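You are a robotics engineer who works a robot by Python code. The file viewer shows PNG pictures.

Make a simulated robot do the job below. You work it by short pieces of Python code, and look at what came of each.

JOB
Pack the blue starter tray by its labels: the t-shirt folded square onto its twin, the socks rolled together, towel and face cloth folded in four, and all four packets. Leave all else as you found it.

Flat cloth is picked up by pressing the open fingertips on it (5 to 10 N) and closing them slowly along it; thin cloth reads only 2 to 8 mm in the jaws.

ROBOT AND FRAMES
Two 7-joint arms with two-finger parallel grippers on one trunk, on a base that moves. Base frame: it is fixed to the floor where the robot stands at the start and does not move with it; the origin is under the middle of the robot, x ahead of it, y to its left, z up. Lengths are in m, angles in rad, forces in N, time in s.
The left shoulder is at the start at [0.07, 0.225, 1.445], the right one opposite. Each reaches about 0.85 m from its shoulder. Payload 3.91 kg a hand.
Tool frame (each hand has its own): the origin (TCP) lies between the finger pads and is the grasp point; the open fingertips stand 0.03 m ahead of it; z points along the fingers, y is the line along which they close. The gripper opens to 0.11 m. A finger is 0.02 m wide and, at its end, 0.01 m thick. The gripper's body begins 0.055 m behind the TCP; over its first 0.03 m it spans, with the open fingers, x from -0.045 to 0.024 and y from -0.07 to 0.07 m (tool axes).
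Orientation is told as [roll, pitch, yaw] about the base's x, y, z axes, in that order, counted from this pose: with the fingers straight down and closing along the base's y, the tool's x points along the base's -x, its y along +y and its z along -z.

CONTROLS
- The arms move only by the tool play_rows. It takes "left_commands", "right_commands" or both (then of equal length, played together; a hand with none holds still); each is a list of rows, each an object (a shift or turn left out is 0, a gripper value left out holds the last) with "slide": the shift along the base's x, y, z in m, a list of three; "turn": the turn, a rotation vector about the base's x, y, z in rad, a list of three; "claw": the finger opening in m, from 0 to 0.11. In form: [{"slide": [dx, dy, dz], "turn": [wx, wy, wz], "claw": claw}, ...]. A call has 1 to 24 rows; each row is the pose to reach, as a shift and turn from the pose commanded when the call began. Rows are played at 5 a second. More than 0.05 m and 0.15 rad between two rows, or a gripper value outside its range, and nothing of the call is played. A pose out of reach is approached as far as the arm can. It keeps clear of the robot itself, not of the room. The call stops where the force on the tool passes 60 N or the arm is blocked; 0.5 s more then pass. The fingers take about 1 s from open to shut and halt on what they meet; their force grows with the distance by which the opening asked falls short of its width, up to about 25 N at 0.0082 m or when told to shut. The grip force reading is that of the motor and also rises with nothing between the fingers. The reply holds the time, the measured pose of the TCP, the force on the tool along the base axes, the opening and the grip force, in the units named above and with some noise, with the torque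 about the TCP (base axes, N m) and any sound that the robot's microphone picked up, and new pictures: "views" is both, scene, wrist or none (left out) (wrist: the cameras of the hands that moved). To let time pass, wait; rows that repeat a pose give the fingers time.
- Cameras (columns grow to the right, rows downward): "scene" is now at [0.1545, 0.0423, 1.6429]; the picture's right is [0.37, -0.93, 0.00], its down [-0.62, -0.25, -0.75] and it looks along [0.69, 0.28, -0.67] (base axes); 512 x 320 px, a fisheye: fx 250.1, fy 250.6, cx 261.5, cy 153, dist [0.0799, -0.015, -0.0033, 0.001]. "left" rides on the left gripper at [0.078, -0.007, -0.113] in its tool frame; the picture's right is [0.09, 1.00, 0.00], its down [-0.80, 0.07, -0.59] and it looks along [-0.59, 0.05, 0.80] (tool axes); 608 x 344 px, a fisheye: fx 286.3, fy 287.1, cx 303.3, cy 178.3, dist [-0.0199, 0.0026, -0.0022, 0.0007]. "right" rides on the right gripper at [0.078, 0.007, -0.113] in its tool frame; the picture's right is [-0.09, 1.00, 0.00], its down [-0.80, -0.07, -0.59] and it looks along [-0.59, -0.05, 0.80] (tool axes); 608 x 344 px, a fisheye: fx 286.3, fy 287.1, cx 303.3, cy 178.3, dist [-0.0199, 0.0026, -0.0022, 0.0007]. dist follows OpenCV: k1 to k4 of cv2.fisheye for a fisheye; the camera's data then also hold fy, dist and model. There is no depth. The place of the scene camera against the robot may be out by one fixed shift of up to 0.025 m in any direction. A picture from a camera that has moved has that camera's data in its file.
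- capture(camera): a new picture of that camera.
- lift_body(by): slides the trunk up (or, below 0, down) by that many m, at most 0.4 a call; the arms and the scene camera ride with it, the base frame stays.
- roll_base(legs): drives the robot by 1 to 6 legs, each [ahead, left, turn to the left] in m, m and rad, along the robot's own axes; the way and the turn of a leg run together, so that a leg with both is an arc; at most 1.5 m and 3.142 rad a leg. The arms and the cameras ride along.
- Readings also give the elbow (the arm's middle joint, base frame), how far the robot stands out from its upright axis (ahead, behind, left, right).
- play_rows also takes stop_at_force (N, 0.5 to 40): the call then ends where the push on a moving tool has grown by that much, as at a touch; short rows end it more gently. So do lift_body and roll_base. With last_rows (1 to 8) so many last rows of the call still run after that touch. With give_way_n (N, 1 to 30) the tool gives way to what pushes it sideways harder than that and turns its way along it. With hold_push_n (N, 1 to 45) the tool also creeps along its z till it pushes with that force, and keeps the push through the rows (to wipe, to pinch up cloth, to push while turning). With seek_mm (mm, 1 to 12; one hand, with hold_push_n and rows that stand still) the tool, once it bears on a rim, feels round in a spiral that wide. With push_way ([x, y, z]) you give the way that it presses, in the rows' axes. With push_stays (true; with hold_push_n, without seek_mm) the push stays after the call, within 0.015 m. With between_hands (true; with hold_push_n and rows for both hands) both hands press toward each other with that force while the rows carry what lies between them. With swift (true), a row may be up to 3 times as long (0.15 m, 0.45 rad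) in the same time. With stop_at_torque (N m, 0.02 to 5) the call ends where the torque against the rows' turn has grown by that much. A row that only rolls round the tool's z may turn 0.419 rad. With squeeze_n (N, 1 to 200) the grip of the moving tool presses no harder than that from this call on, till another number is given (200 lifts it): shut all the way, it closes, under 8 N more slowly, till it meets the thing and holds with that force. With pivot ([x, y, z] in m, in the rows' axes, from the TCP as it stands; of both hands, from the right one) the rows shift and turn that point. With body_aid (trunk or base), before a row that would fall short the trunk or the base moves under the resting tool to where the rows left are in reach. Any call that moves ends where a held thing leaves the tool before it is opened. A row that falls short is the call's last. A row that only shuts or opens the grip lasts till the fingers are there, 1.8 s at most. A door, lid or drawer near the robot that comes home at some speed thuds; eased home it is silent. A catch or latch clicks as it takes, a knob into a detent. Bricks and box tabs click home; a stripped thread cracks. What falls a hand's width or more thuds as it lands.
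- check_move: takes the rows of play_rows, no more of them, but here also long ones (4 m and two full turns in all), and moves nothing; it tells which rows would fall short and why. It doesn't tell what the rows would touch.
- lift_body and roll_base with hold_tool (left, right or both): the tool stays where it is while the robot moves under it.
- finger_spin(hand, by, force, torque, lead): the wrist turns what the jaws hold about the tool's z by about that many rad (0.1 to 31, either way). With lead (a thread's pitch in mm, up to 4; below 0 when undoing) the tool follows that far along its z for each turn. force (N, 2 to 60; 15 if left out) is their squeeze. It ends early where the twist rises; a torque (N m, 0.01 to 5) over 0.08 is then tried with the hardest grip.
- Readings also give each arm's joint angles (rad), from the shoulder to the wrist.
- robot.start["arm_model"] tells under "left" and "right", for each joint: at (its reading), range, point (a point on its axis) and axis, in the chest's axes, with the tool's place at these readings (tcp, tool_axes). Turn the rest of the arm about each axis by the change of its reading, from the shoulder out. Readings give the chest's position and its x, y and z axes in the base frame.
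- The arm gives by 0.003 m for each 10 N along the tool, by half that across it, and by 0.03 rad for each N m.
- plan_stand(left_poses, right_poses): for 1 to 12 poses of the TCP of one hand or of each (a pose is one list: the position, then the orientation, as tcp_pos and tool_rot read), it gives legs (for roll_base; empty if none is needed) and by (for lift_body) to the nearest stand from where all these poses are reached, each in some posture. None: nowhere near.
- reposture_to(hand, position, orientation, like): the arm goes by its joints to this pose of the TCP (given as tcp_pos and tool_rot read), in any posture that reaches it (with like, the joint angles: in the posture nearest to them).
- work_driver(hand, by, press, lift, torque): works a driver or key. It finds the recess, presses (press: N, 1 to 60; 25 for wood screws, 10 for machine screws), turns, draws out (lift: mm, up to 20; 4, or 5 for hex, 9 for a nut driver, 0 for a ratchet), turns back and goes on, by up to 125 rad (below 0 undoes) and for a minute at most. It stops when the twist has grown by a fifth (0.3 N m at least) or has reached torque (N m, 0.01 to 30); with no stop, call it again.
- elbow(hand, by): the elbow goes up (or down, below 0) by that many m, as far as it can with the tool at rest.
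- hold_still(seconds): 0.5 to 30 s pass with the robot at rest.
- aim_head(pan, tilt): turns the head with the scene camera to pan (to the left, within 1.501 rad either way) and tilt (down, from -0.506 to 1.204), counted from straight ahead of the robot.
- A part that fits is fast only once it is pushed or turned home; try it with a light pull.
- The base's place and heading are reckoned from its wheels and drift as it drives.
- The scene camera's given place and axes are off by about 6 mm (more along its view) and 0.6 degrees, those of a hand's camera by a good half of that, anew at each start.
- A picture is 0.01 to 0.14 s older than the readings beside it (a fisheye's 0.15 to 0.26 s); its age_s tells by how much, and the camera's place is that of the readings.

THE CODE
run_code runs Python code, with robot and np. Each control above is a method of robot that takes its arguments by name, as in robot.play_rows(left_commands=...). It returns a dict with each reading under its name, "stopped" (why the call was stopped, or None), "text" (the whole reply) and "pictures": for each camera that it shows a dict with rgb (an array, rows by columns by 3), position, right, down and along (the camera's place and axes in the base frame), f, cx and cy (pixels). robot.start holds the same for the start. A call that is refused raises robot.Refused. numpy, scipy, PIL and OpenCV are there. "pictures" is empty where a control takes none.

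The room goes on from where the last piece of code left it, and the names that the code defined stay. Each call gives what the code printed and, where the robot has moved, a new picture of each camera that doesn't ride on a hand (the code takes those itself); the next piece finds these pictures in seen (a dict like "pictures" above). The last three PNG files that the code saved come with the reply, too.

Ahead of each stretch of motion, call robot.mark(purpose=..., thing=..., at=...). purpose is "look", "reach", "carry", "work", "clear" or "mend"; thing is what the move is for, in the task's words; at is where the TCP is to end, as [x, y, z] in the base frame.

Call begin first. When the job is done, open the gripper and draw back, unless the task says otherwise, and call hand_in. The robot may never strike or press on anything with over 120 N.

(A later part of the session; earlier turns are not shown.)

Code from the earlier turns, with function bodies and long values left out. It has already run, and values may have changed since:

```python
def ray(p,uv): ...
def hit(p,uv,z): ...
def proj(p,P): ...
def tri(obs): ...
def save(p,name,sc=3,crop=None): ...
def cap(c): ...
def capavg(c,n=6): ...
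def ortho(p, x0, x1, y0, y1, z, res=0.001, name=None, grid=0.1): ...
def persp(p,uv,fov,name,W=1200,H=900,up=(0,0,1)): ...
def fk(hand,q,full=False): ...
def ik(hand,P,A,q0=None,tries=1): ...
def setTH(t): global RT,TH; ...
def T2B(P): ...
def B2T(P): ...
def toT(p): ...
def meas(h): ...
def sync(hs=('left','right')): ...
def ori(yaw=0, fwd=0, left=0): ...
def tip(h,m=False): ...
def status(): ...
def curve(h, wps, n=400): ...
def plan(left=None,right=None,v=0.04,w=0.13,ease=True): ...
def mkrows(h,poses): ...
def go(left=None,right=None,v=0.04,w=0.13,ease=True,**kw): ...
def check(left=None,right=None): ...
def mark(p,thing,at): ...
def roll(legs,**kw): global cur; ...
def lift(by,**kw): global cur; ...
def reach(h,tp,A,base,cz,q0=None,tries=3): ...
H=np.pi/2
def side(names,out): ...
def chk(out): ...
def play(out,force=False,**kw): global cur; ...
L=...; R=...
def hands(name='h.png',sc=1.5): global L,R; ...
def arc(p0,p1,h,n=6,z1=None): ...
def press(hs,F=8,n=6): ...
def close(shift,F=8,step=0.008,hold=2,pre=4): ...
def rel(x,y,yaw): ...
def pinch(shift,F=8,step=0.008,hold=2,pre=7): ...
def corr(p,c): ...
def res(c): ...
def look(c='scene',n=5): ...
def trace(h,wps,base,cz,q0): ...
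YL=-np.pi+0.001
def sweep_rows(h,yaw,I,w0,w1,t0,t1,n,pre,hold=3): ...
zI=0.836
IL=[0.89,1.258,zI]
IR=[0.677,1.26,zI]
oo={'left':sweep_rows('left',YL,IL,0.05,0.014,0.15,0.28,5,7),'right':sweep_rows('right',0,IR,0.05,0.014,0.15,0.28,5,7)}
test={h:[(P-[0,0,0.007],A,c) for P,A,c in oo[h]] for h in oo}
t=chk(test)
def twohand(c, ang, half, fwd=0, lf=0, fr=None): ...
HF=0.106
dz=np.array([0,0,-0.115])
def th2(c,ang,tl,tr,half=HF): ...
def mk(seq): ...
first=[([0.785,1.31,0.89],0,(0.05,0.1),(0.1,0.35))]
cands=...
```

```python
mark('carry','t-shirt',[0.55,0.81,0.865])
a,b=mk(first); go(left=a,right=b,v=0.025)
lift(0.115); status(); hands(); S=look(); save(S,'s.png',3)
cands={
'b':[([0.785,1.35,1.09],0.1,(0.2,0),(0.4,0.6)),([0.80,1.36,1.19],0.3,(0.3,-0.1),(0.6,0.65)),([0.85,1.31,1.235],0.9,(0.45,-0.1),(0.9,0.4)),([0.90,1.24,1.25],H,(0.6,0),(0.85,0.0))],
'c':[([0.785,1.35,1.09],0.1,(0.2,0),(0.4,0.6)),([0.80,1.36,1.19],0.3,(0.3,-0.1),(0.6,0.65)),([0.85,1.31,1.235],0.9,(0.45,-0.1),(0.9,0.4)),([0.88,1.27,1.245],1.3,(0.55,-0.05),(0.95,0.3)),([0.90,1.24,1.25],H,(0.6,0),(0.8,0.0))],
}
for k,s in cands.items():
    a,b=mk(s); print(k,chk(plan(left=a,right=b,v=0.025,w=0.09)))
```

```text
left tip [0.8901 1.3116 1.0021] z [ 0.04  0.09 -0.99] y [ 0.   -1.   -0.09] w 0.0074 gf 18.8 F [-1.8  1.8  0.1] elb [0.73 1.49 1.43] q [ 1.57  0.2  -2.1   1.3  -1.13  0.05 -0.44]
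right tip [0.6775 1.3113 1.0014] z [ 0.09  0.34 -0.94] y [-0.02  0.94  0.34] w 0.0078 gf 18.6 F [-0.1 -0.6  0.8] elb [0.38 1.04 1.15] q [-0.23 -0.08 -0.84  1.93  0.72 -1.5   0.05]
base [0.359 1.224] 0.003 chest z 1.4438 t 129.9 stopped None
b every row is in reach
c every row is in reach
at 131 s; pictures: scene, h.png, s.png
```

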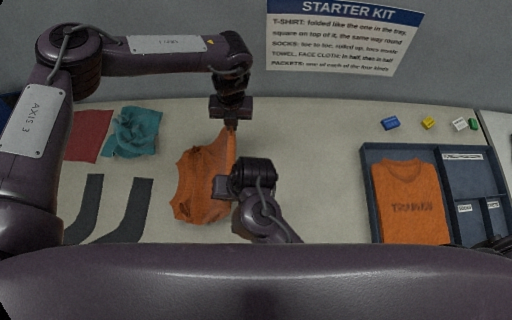

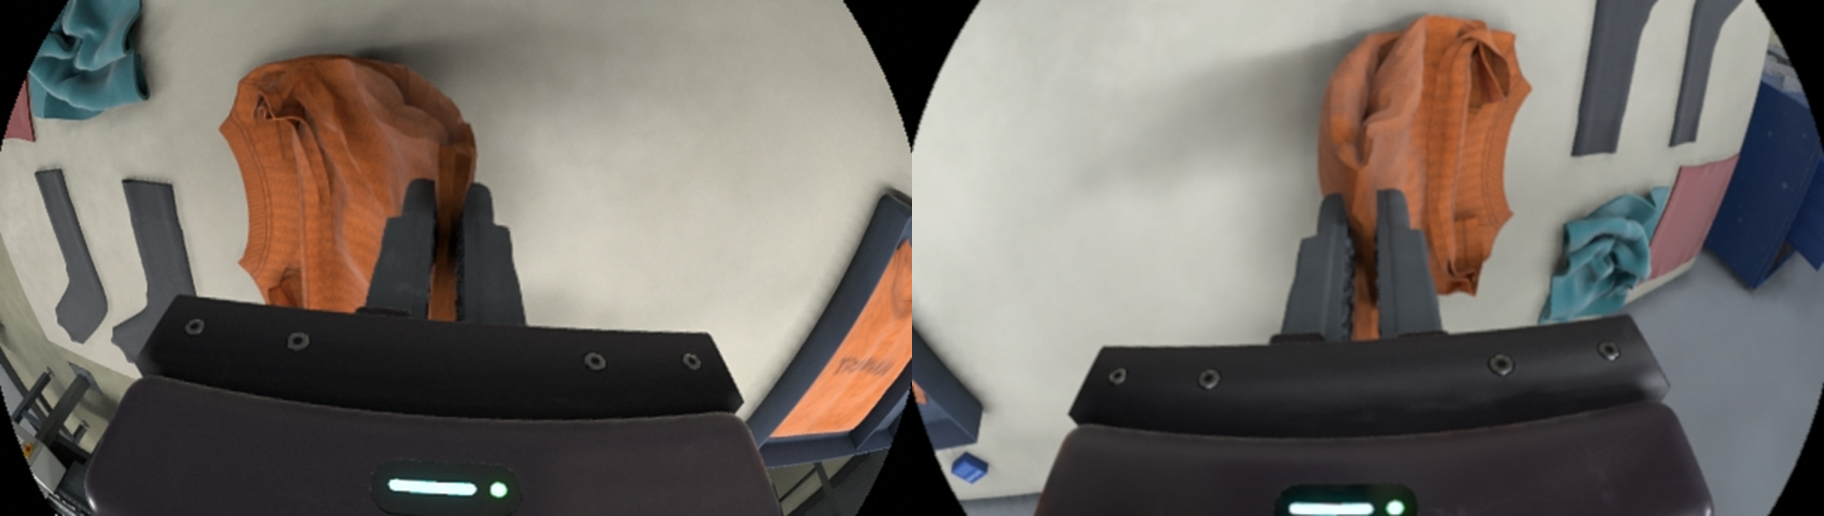

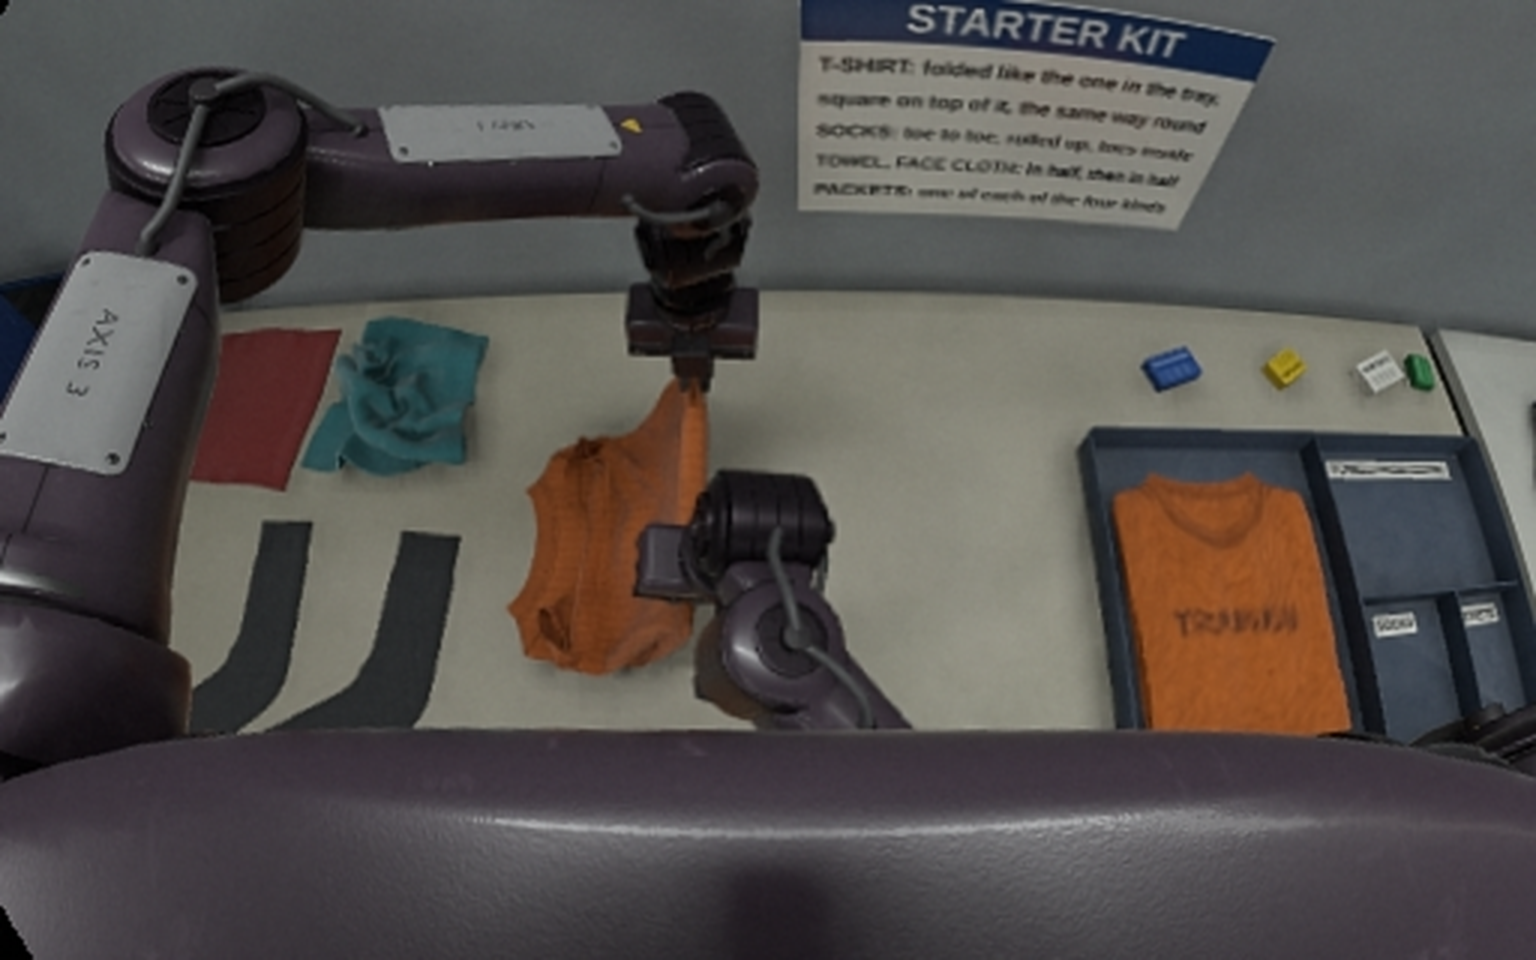

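```python
a,b=mk(cands['b']); go(left=a,right=b,v=0.025,w=0.09); status(); hands(); S=look(); save(S,'s.png',3)
```

```text
left tip [0.8996 1.3451 1.2502] z [ 0.56 -0.   -0.83] y [ 0.83 -0.    0.56] w 0.0074 gf 18.4 F [-2.5  1.   1.4] elb [0.66 1.62 1.55] q [ 2.03  0.66 -1.88  2.06 -1.26 -0.27  1.37]
right tip [0.8997 1.1336 1.2513] z [ 0.75  0.   -0.66] y [-0.66  0.   -0.75] w 0.0074 gf 17.5 F [-0.7 -0.3 -0.4] elb [0.54 0.97 1.16] q [ 0.3   0.11 -0.33  2.2  -0.8  -1.68 -0.43]
base [0.359 1.224] 0.003 chest z 1.4444 t 139.6 stopped None
EXTRA ["left joints allow a turn about the tool's z of: [4.538, -1.571]", "right joints allow a turn about the tool's z of: [0.175, -1.745]"]
at 141 s; pictures: scene, h.png, s.png
```

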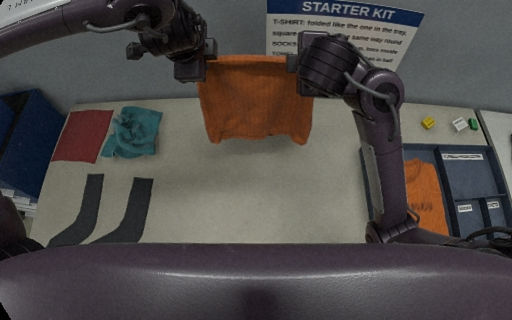

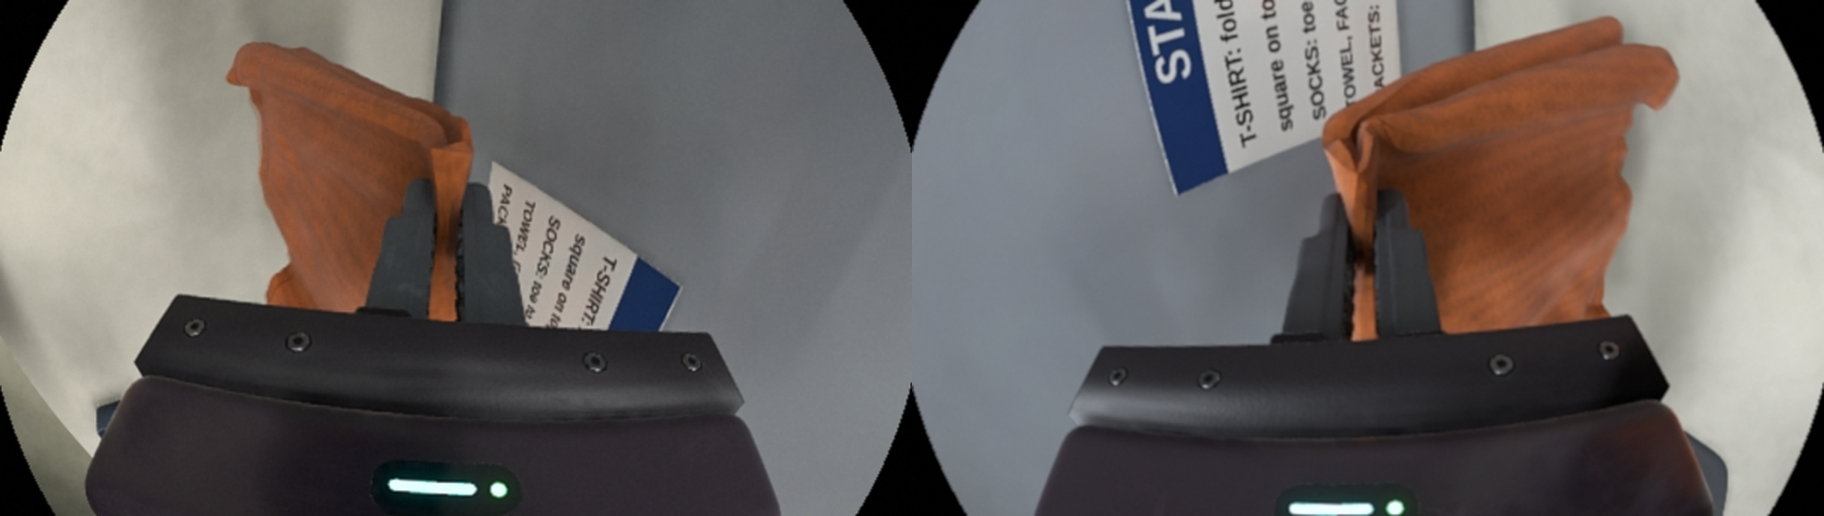

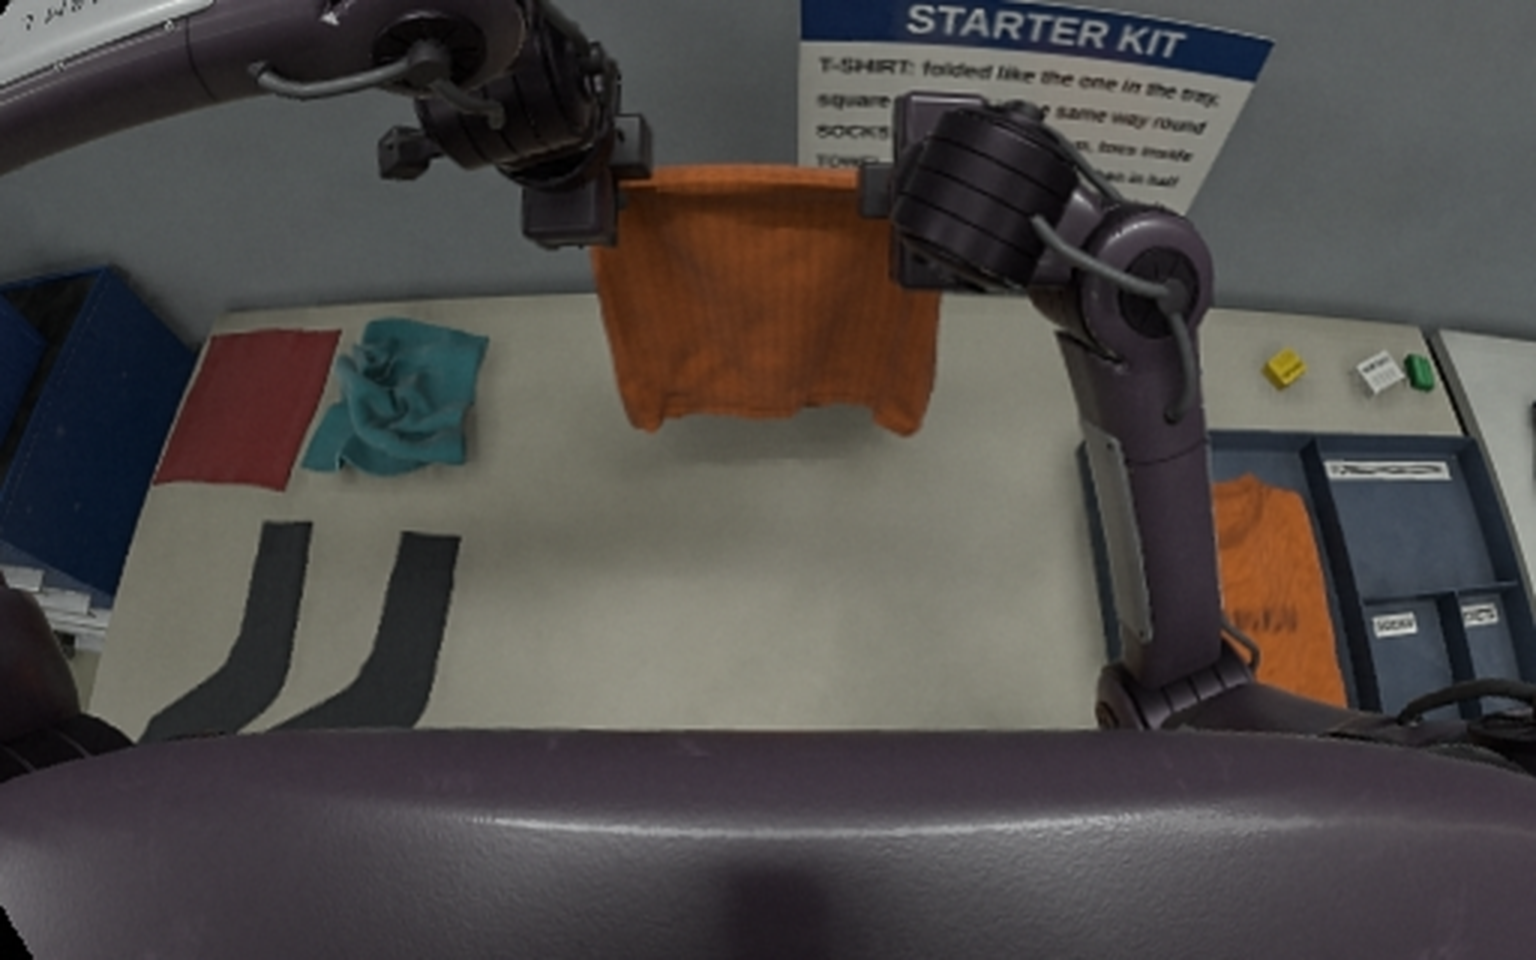

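```python
yb=1.224
for bx in (0.23,0.19):
    d=0.359-bx
    for te in (0.75,0.6):
        s=[([0.93+d,yb,1.28],H,(0.7,0),(0.8,0)),([0.93+d,yb,1.21],H,(0.7,0),(0.7,0)),([0.85+d,yb,1.18],H,(0.65,0),(0.65,0)),([0.70+d,yb,1.02],H,(0.6,0),(0.6,0)),([0.545+d,yb,0.868],H,(te,0),(te,0))]
        a,b=mk(s); print(bx,te,chk(plan(left=a,right=b)))
```

```text
0.23 0.75 left hand would fall short: row 23, 24 (row 23: joint 3 at its end (1 is at the shoulder); short by 0.019 m and 0.017 rad; another posture of the arm reaches the last pose; with body_aid the robot looks for a place from which the rows are in reach)
0.23 0.6 every row is in reach
0.19 0.75 every row is in reach
0.19 0.6 every row is in reach
at 142 s; pictures: scene
```

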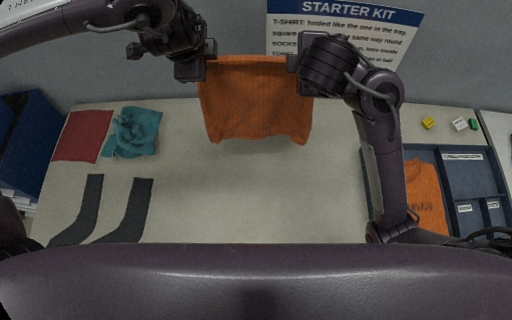

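```python
a,b=mk([([1.02,1.224,1.285],H,(0.7,0),(0.8,0))]); go(left=a,right=b,v=0.025)
roll([[-0.168,-0.52,-0.003]]); status(); hands(); S=look(); save(S,'s.png',3)
ortho(S,0.45,0.95,0.45,0.95,0.843,0.0006,'o1.png',0.02);
```

```text
left tip [0.8471 0.7932 1.2861] z [ 0.64 -0.01 -0.77] y [ 0.77 -0.02  0.64] w 0.0074 gf 18.9 F [-3.   1.2  0.4] elb [0.51 1.04 1.55] q [ 2.    0.49 -1.9   1.63 -1.13 -0.26  1.11]
right tip [0.8442 0.5813 1.2859] z [ 0.72 -0.01 -0.7 ] y [-0.7   0.01 -0.72] w 0.0074 gf 17.3 F [ 0.1  0.2 -1.6] elb [0.45 0.47 1.21] q [ 0.63  0.   -0.19  1.77 -0.78 -1.61 -0.61]
base [0.188 0.698] -0.014 chest z 1.4444 t 147.6 stopped None
at 149 s; pictures: scene, h.png, s.png, o1.png
```

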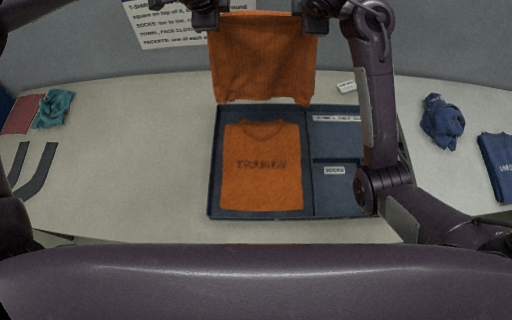

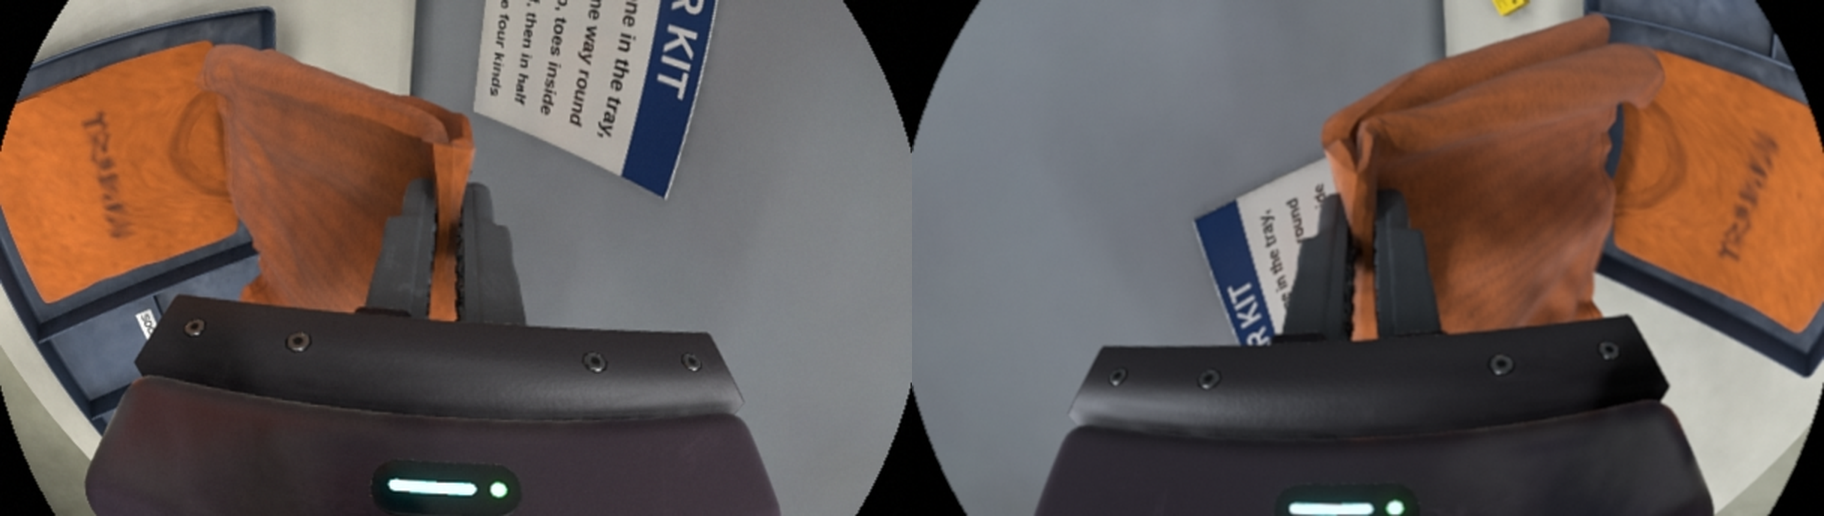

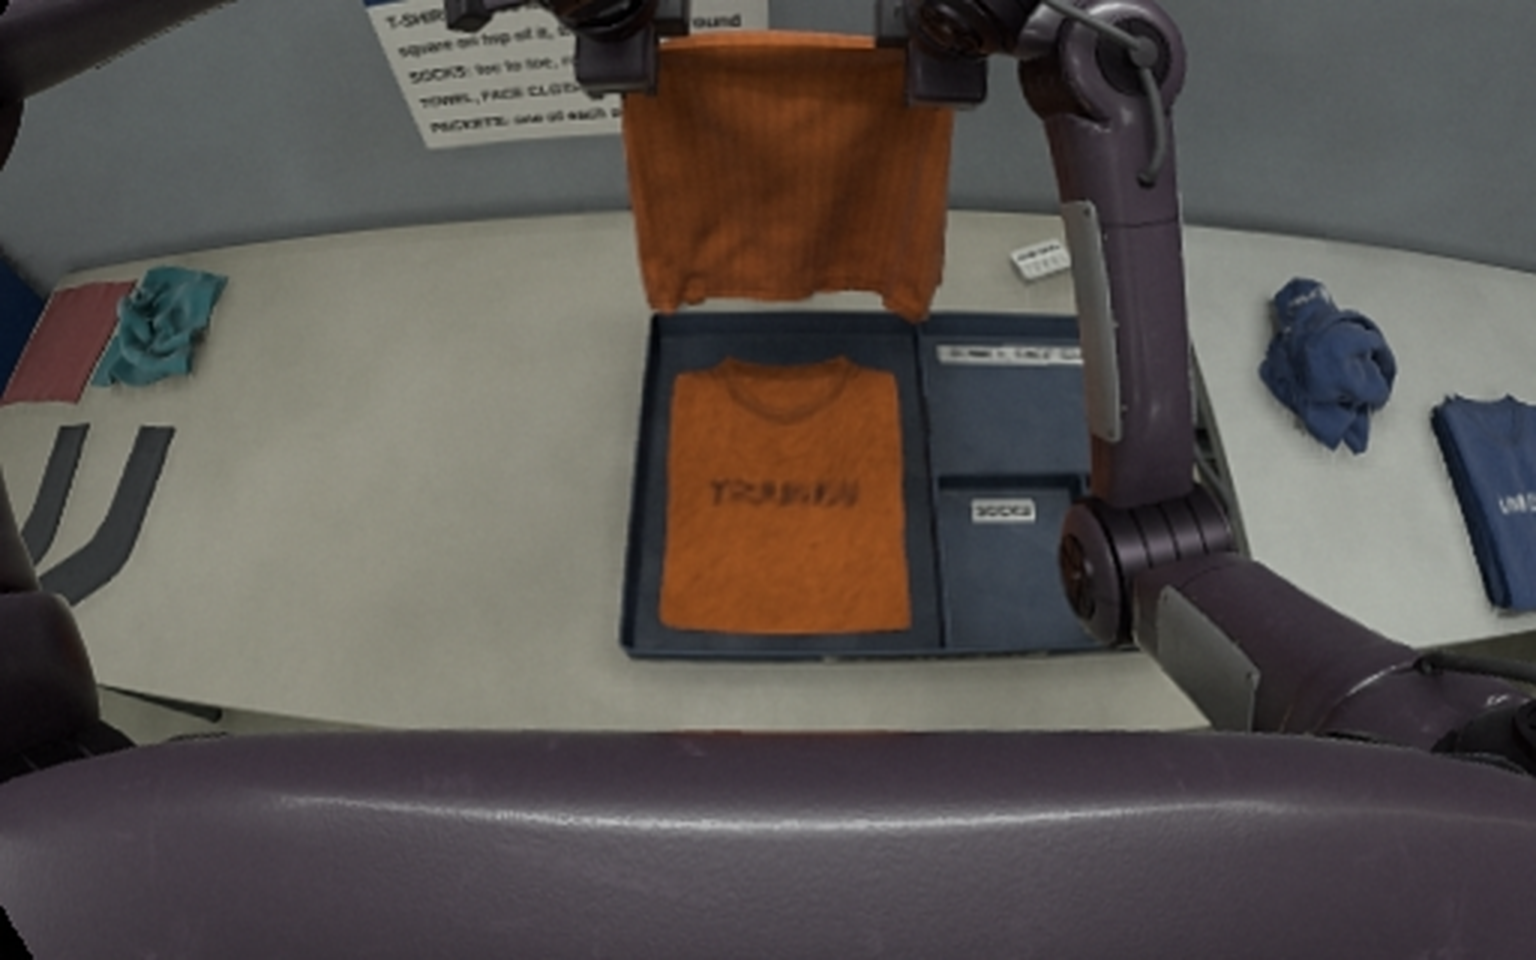

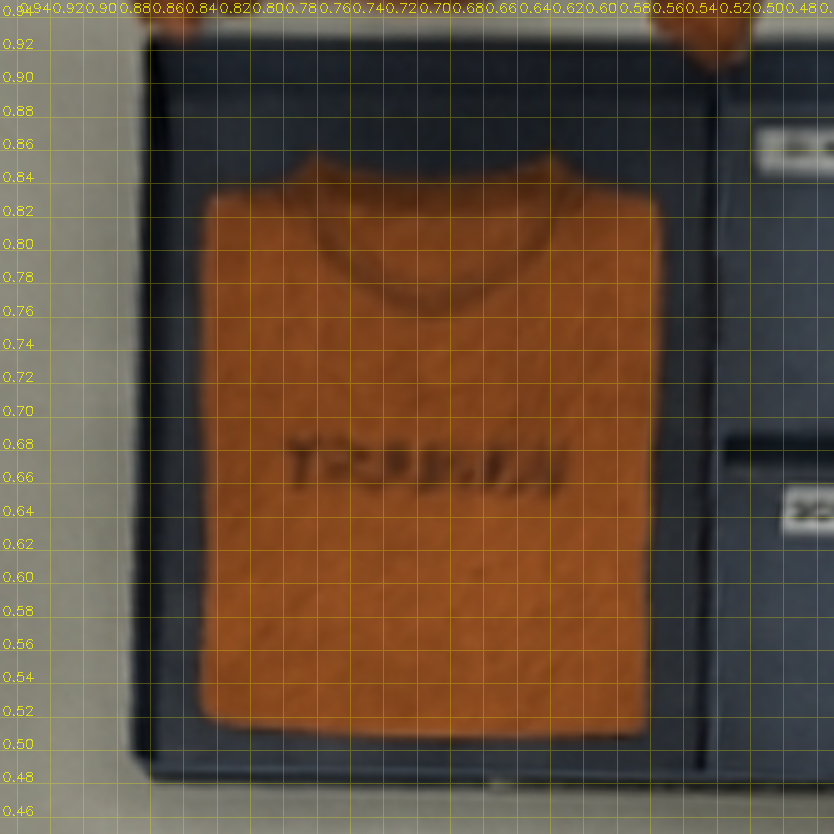

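```python
def hitx(p,uv,x):
    d=ray(p,uv); o=np.array(p['position']); return o+d*((x-o[0])/d[:,0])[:,None]
def hity(p,uv,y):
    d=ray(p,uv); o=np.array(p['position']); return o+d*((y-o[1])/d[:,1])[:,None]
for x in (0.82,0.85,0.88):
    print(x,hitx(S,[(660/3,311/3),(915/3,321/3),(790/3,298/3),(625/3,130/3),(953/3,130/3)],x).round(3).tolist())
print(hity(L,[(207/1.5,75/1.5),(240/1.5,45/1.5),(470/1.5,125/1.5)],0.825))
print(hity(R,[((1660-912)/1.5,80/1.5),((1610-912)/1.5,17/1.5),((1325-912)/1.5,130/1.5)],0.55))
save(S,'s.png',7,(195,60,335,130))
```

```text
0.82 [[0.82, 0.824, 0.984], [0.82, 0.547, 0.962], [0.82, 0.685, 1.002], [0.82, 0.822, 1.227], [0.82, 0.554, 1.225]]
0.85 [[0.85, 0.832, 0.946], [0.85, 0.537, 0.922], [0.85, 0.684, 0.965], [0.85, 0.829, 1.203], [0.85, 0.545, 1.202]]
0.88 [[0.88, 0.839, 0.907], [0.88, 0.528, 0.882], [0.88, 0.683, 0.927], [0.88, 0.836, 1.18], [0.88, 0.536, 1.178]]
[[0.7974 0.825  1.0701]
 [0.8618 0.825  0.8982]
 [0.8606 0.825  1.277 ]]
[[ 0.7799  0.55    1.0755]
 [ 1.1521  0.55   -0.1631]
 [ 0.8554  0.55    1.2917]]
at 149 s; pictures: s.png
```

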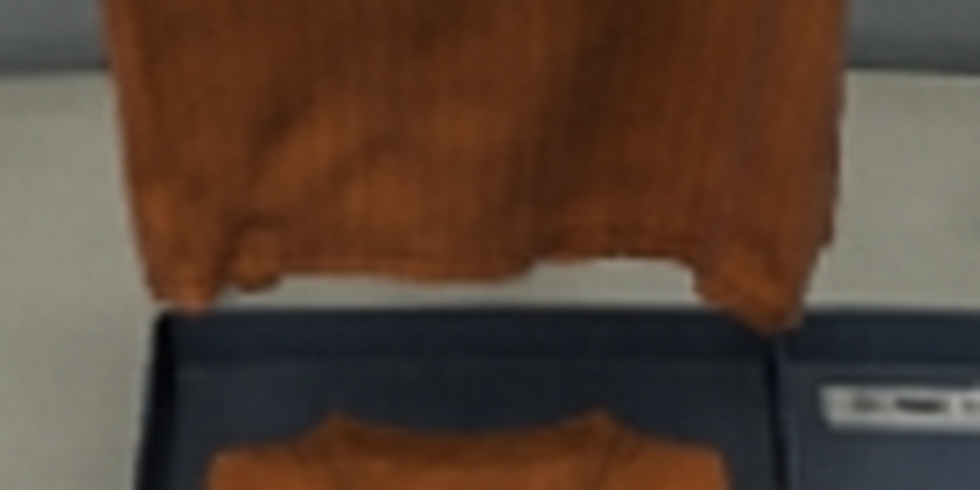

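```python
def yax(x): return 0.697-0.022*(x-0.52)
AN=H-0.02
def lay(x,z,t): return ([x,yax(x),z],AN,(t,0),(t,0))
a,b=mk([lay(0.92,1.27,0.75),lay(0.925,1.19,0.7),lay(0.89,1.162,0.68),lay(0.83,1.135,0.65),lay(0.75,1.07,0.62)])
go(left=a,right=b,v=0.02); status(); hands(); S=look(); save(S,'s.png',3)
```

```text
left tip [0.7523 0.7989 1.0703] z [ 0.58  0.   -0.81] y [ 0.81 -0.02  0.58] w 0.0074 gf 18.9 F [-2.1  0.4  1.2] elb [0.53 1.05 1.46] q [ 1.66  0.52 -2.1   1.82 -0.87 -0.64  1.19]
right tip [0.7477 0.5863 1.0698] z [ 0.58  0.   -0.81] y [-0.81  0.02 -0.58] w 0.007 gf 17.0 F [ 0.2 -2.   0.6] elb [0.35 0.37 1.18] q [ 0.28  0.37 -0.52  1.85 -0.57 -1.32 -0.38]
base [0.188 0.698] -0.014 chest z 1.4446 t 153.7 stopped None
EXTRA ["left joints allow a turn about the tool's z of: [4.538, -5.236]", "right joints allow a turn about the tool's z of: [3.491, -4.538]"]
at 154 s; pictures: scene, h.png, s.png
```

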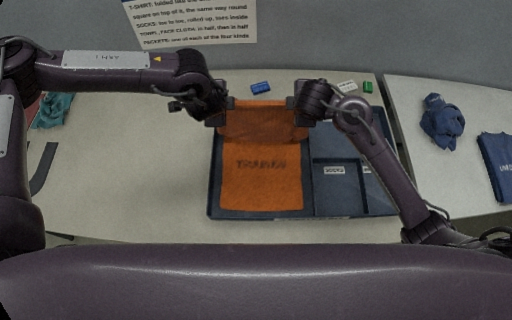

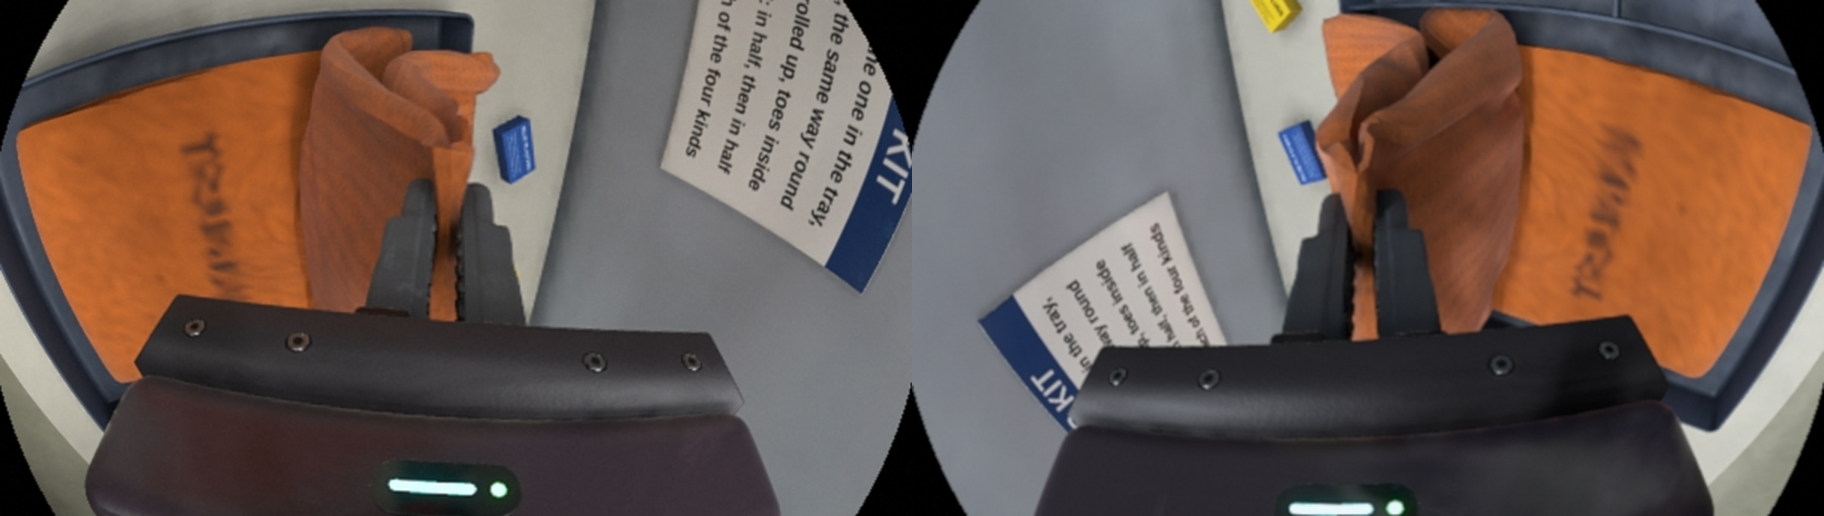

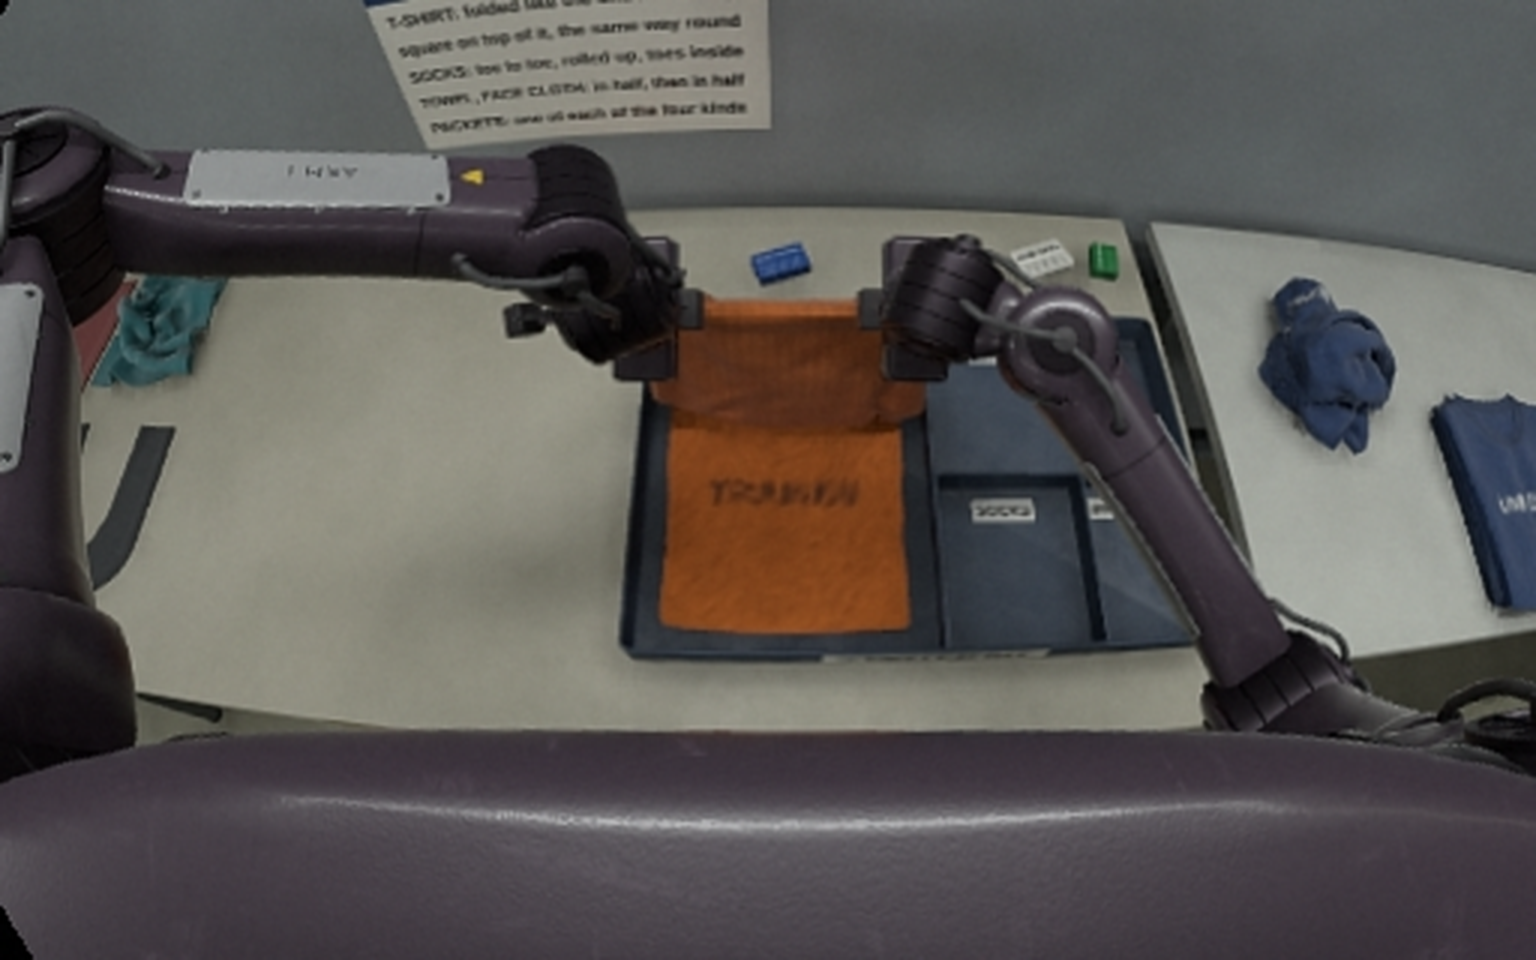

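```python
a,b=mk([lay(0.66,1.0,0.62),lay(0.58,0.925,0.66),lay(0.545,0.888,0.7)])
go(left=a,right=b,v=0.02); status(); hands(); S=look(); save(S,'s.png',3)
ortho(S,0.45,0.97,0.45,0.95,0.858,0.0006,'o1.png',0.02);
```

```text
left tip [0.5468 0.8037 0.8887] z [ 0.64  0.   -0.77] y [ 0.77 -0.02  0.64] w 0.0074 gf 18.5 F [-2.   1.8  0.7] elb [0.53 0.99 1.34] q [ 1.24  0.28 -2.57  1.86 -0.29 -1.25  1.21]
right tip [0.5421 0.5912 0.8876] z [ 0.64  0.   -0.77] y [-0.77  0.02 -0.64] w 0.0074 gf 16.9 F [ 0.9 -1.5  0.6] elb [0.37 0.3  1.23] q [ 0.54  0.66 -1.96  1.8   0.87 -1.05 -0.46]
base [0.188 0.698] -0.014 chest z 1.4445 t 158.1 stopped None
EXTRA ["left joints allow a turn about the tool's z of: [4.189, -4.712]", "right joints allow a turn about the tool's z of: [4.712, -4.363]"]
at 158 s; pictures: scene, h.png, s.png, o1.png
```

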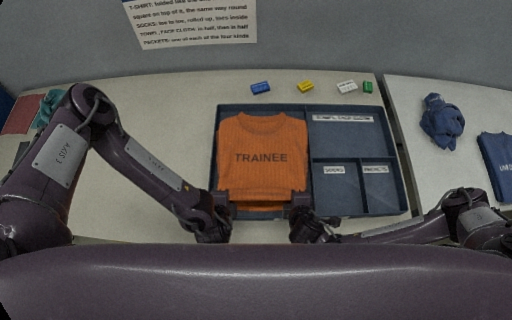

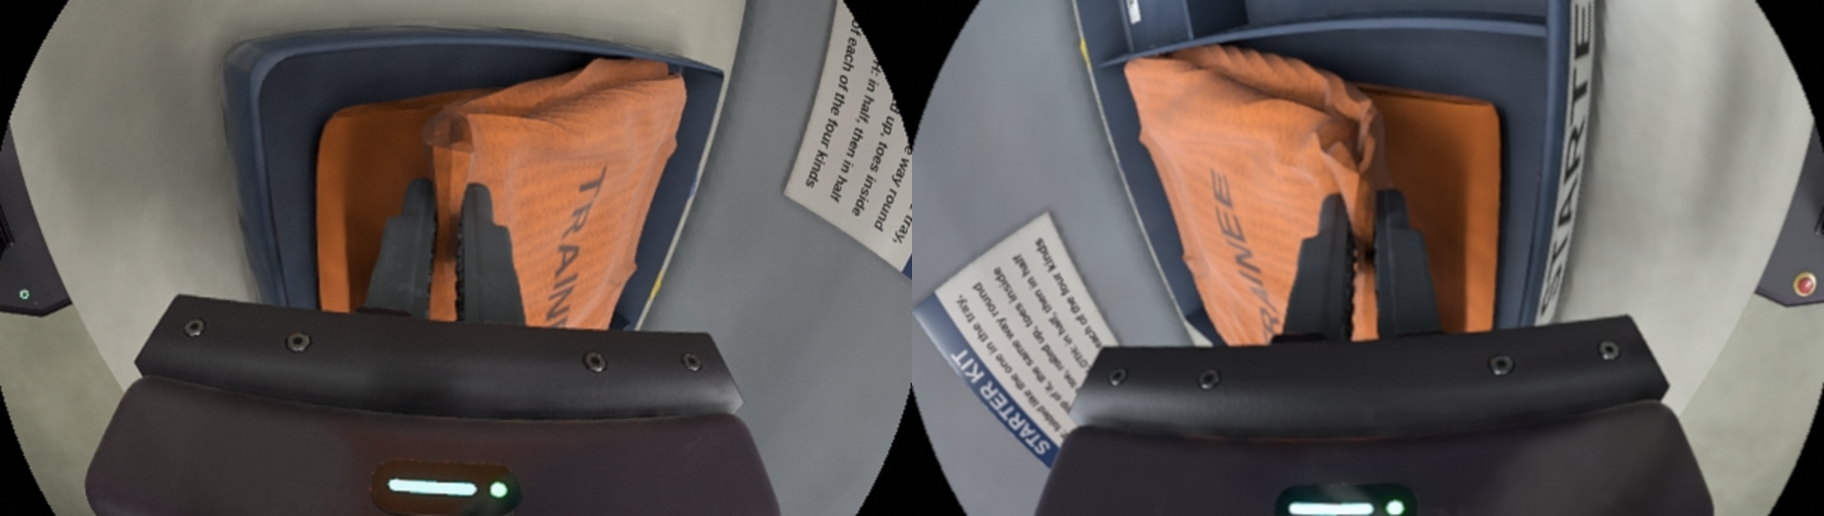

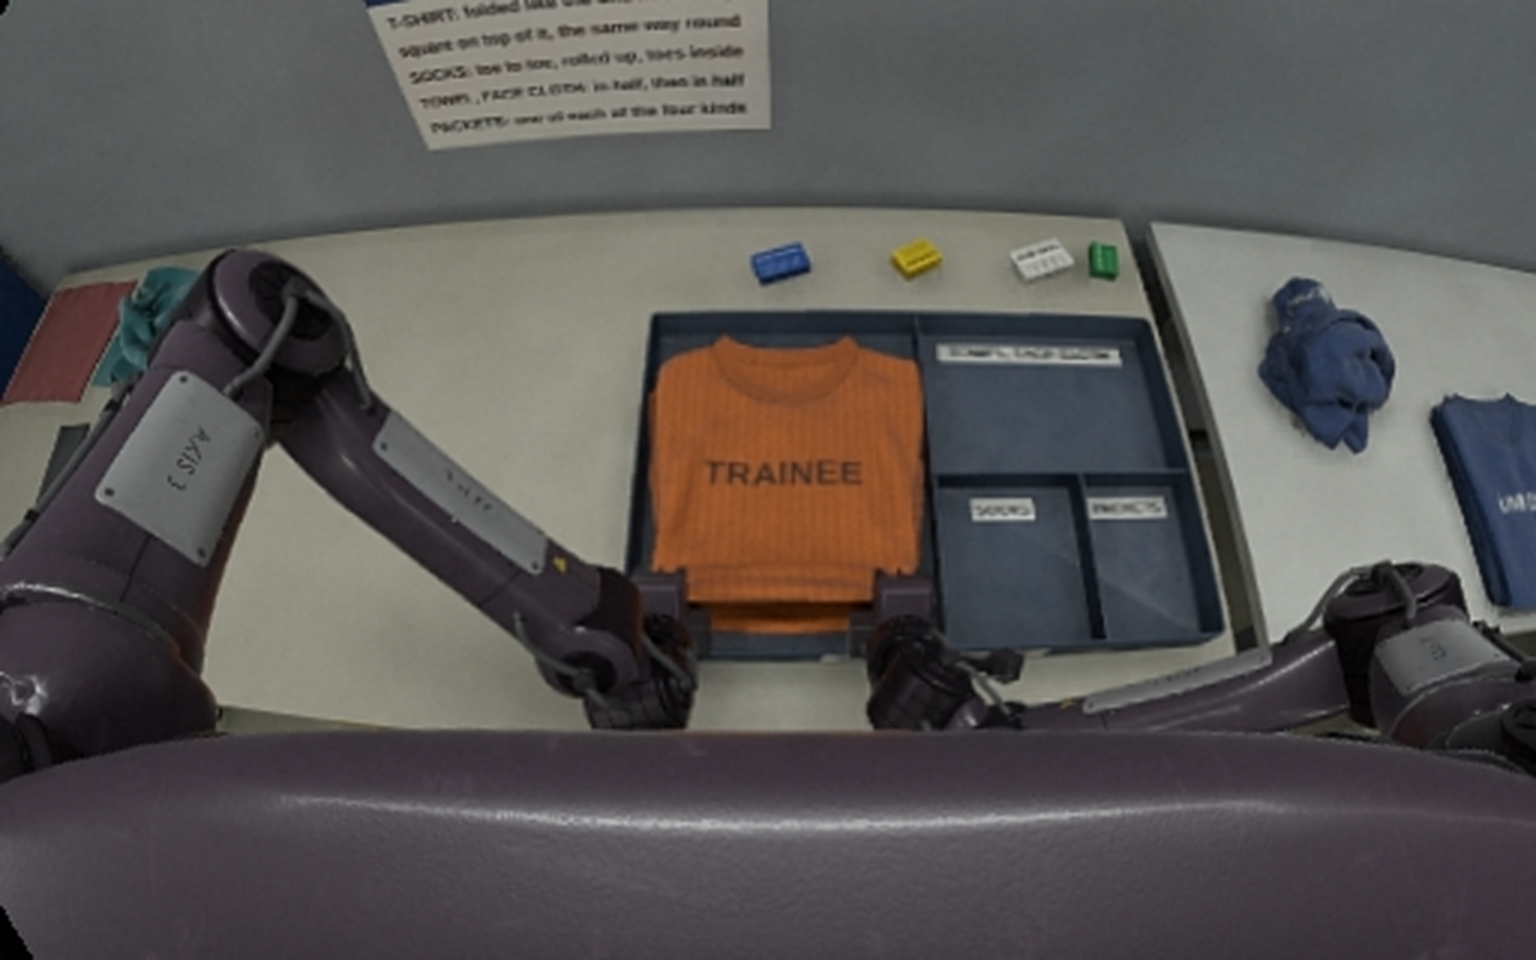

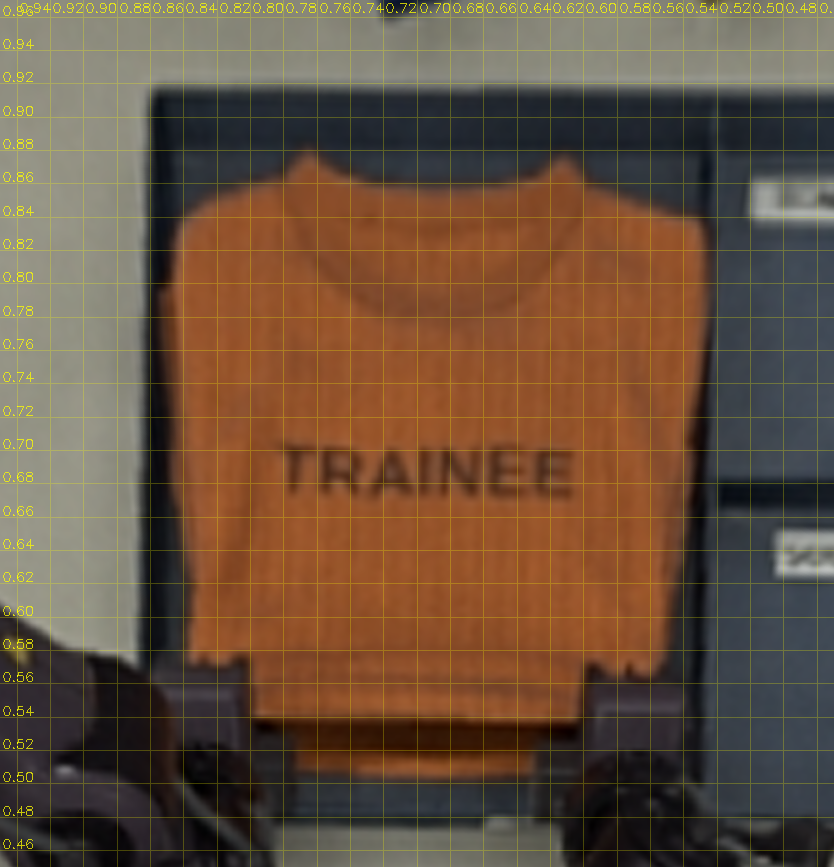

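```python
a,b=mk([lay(0.533,0.882,0.58),lay(0.526,0.872,0.45)]); go(left=a,right=b,v=0.015,w=0.08)
mark('clear','t-shirt',[0.55,0.80,0.95])
a,b=mk([lay(0.529,0.872,0.42),lay(0.522,0.905,0.35),lay(0.56,0.97,0.3)])
a=[w+(0.022,) for w in a]; b=[w+(0.022,) for w in b]
o=plan(left=a[:1],right=b[:1]); o={h:o[h]+[o[h][-1]]*2 for h in o}; play(o)
go(left=a[1:],right=b[1:],v=0.025); status(); hands(); S=look(); save(S,'s.png',3)
ortho(S,0.45,0.97,0.45,0.95,0.858,0.0006,'o1.png',0.02);
```

```text
left tip [0.5621 0.8041 0.97  ] z [ 0.3  -0.   -0.96] y [ 0.96 -0.02  0.3 ] w 0.0222 gf 0.2 F [-0.1  0.4  0.9] elb [0.5  1.08 1.36] q [ 1.26  0.63 -1.95  2.02 -1.06 -0.76  1.28]
right tip [0.5568 0.5912 0.9701] z [ 0.29  0.   -0.96] y [-0.96  0.02 -0.29] w 0.0222 gf 0.0 F [-0.6 -0.8  0.6] elb [0.23 0.37 1.16] q [-0.16  0.38 -0.47  2.05 -0.76 -1.43 -0.21]
base [0.188 0.698] -0.014 chest z 1.4446 t 163.2 stopped None
EXTRA ["left joints allow a turn about the tool's z of: [4.538, -1.92]", "right joints allow a turn about the tool's z of: [5.411, -4.712]"]
at 163 s; pictures: scene, h.png, s.png, o1.png
```

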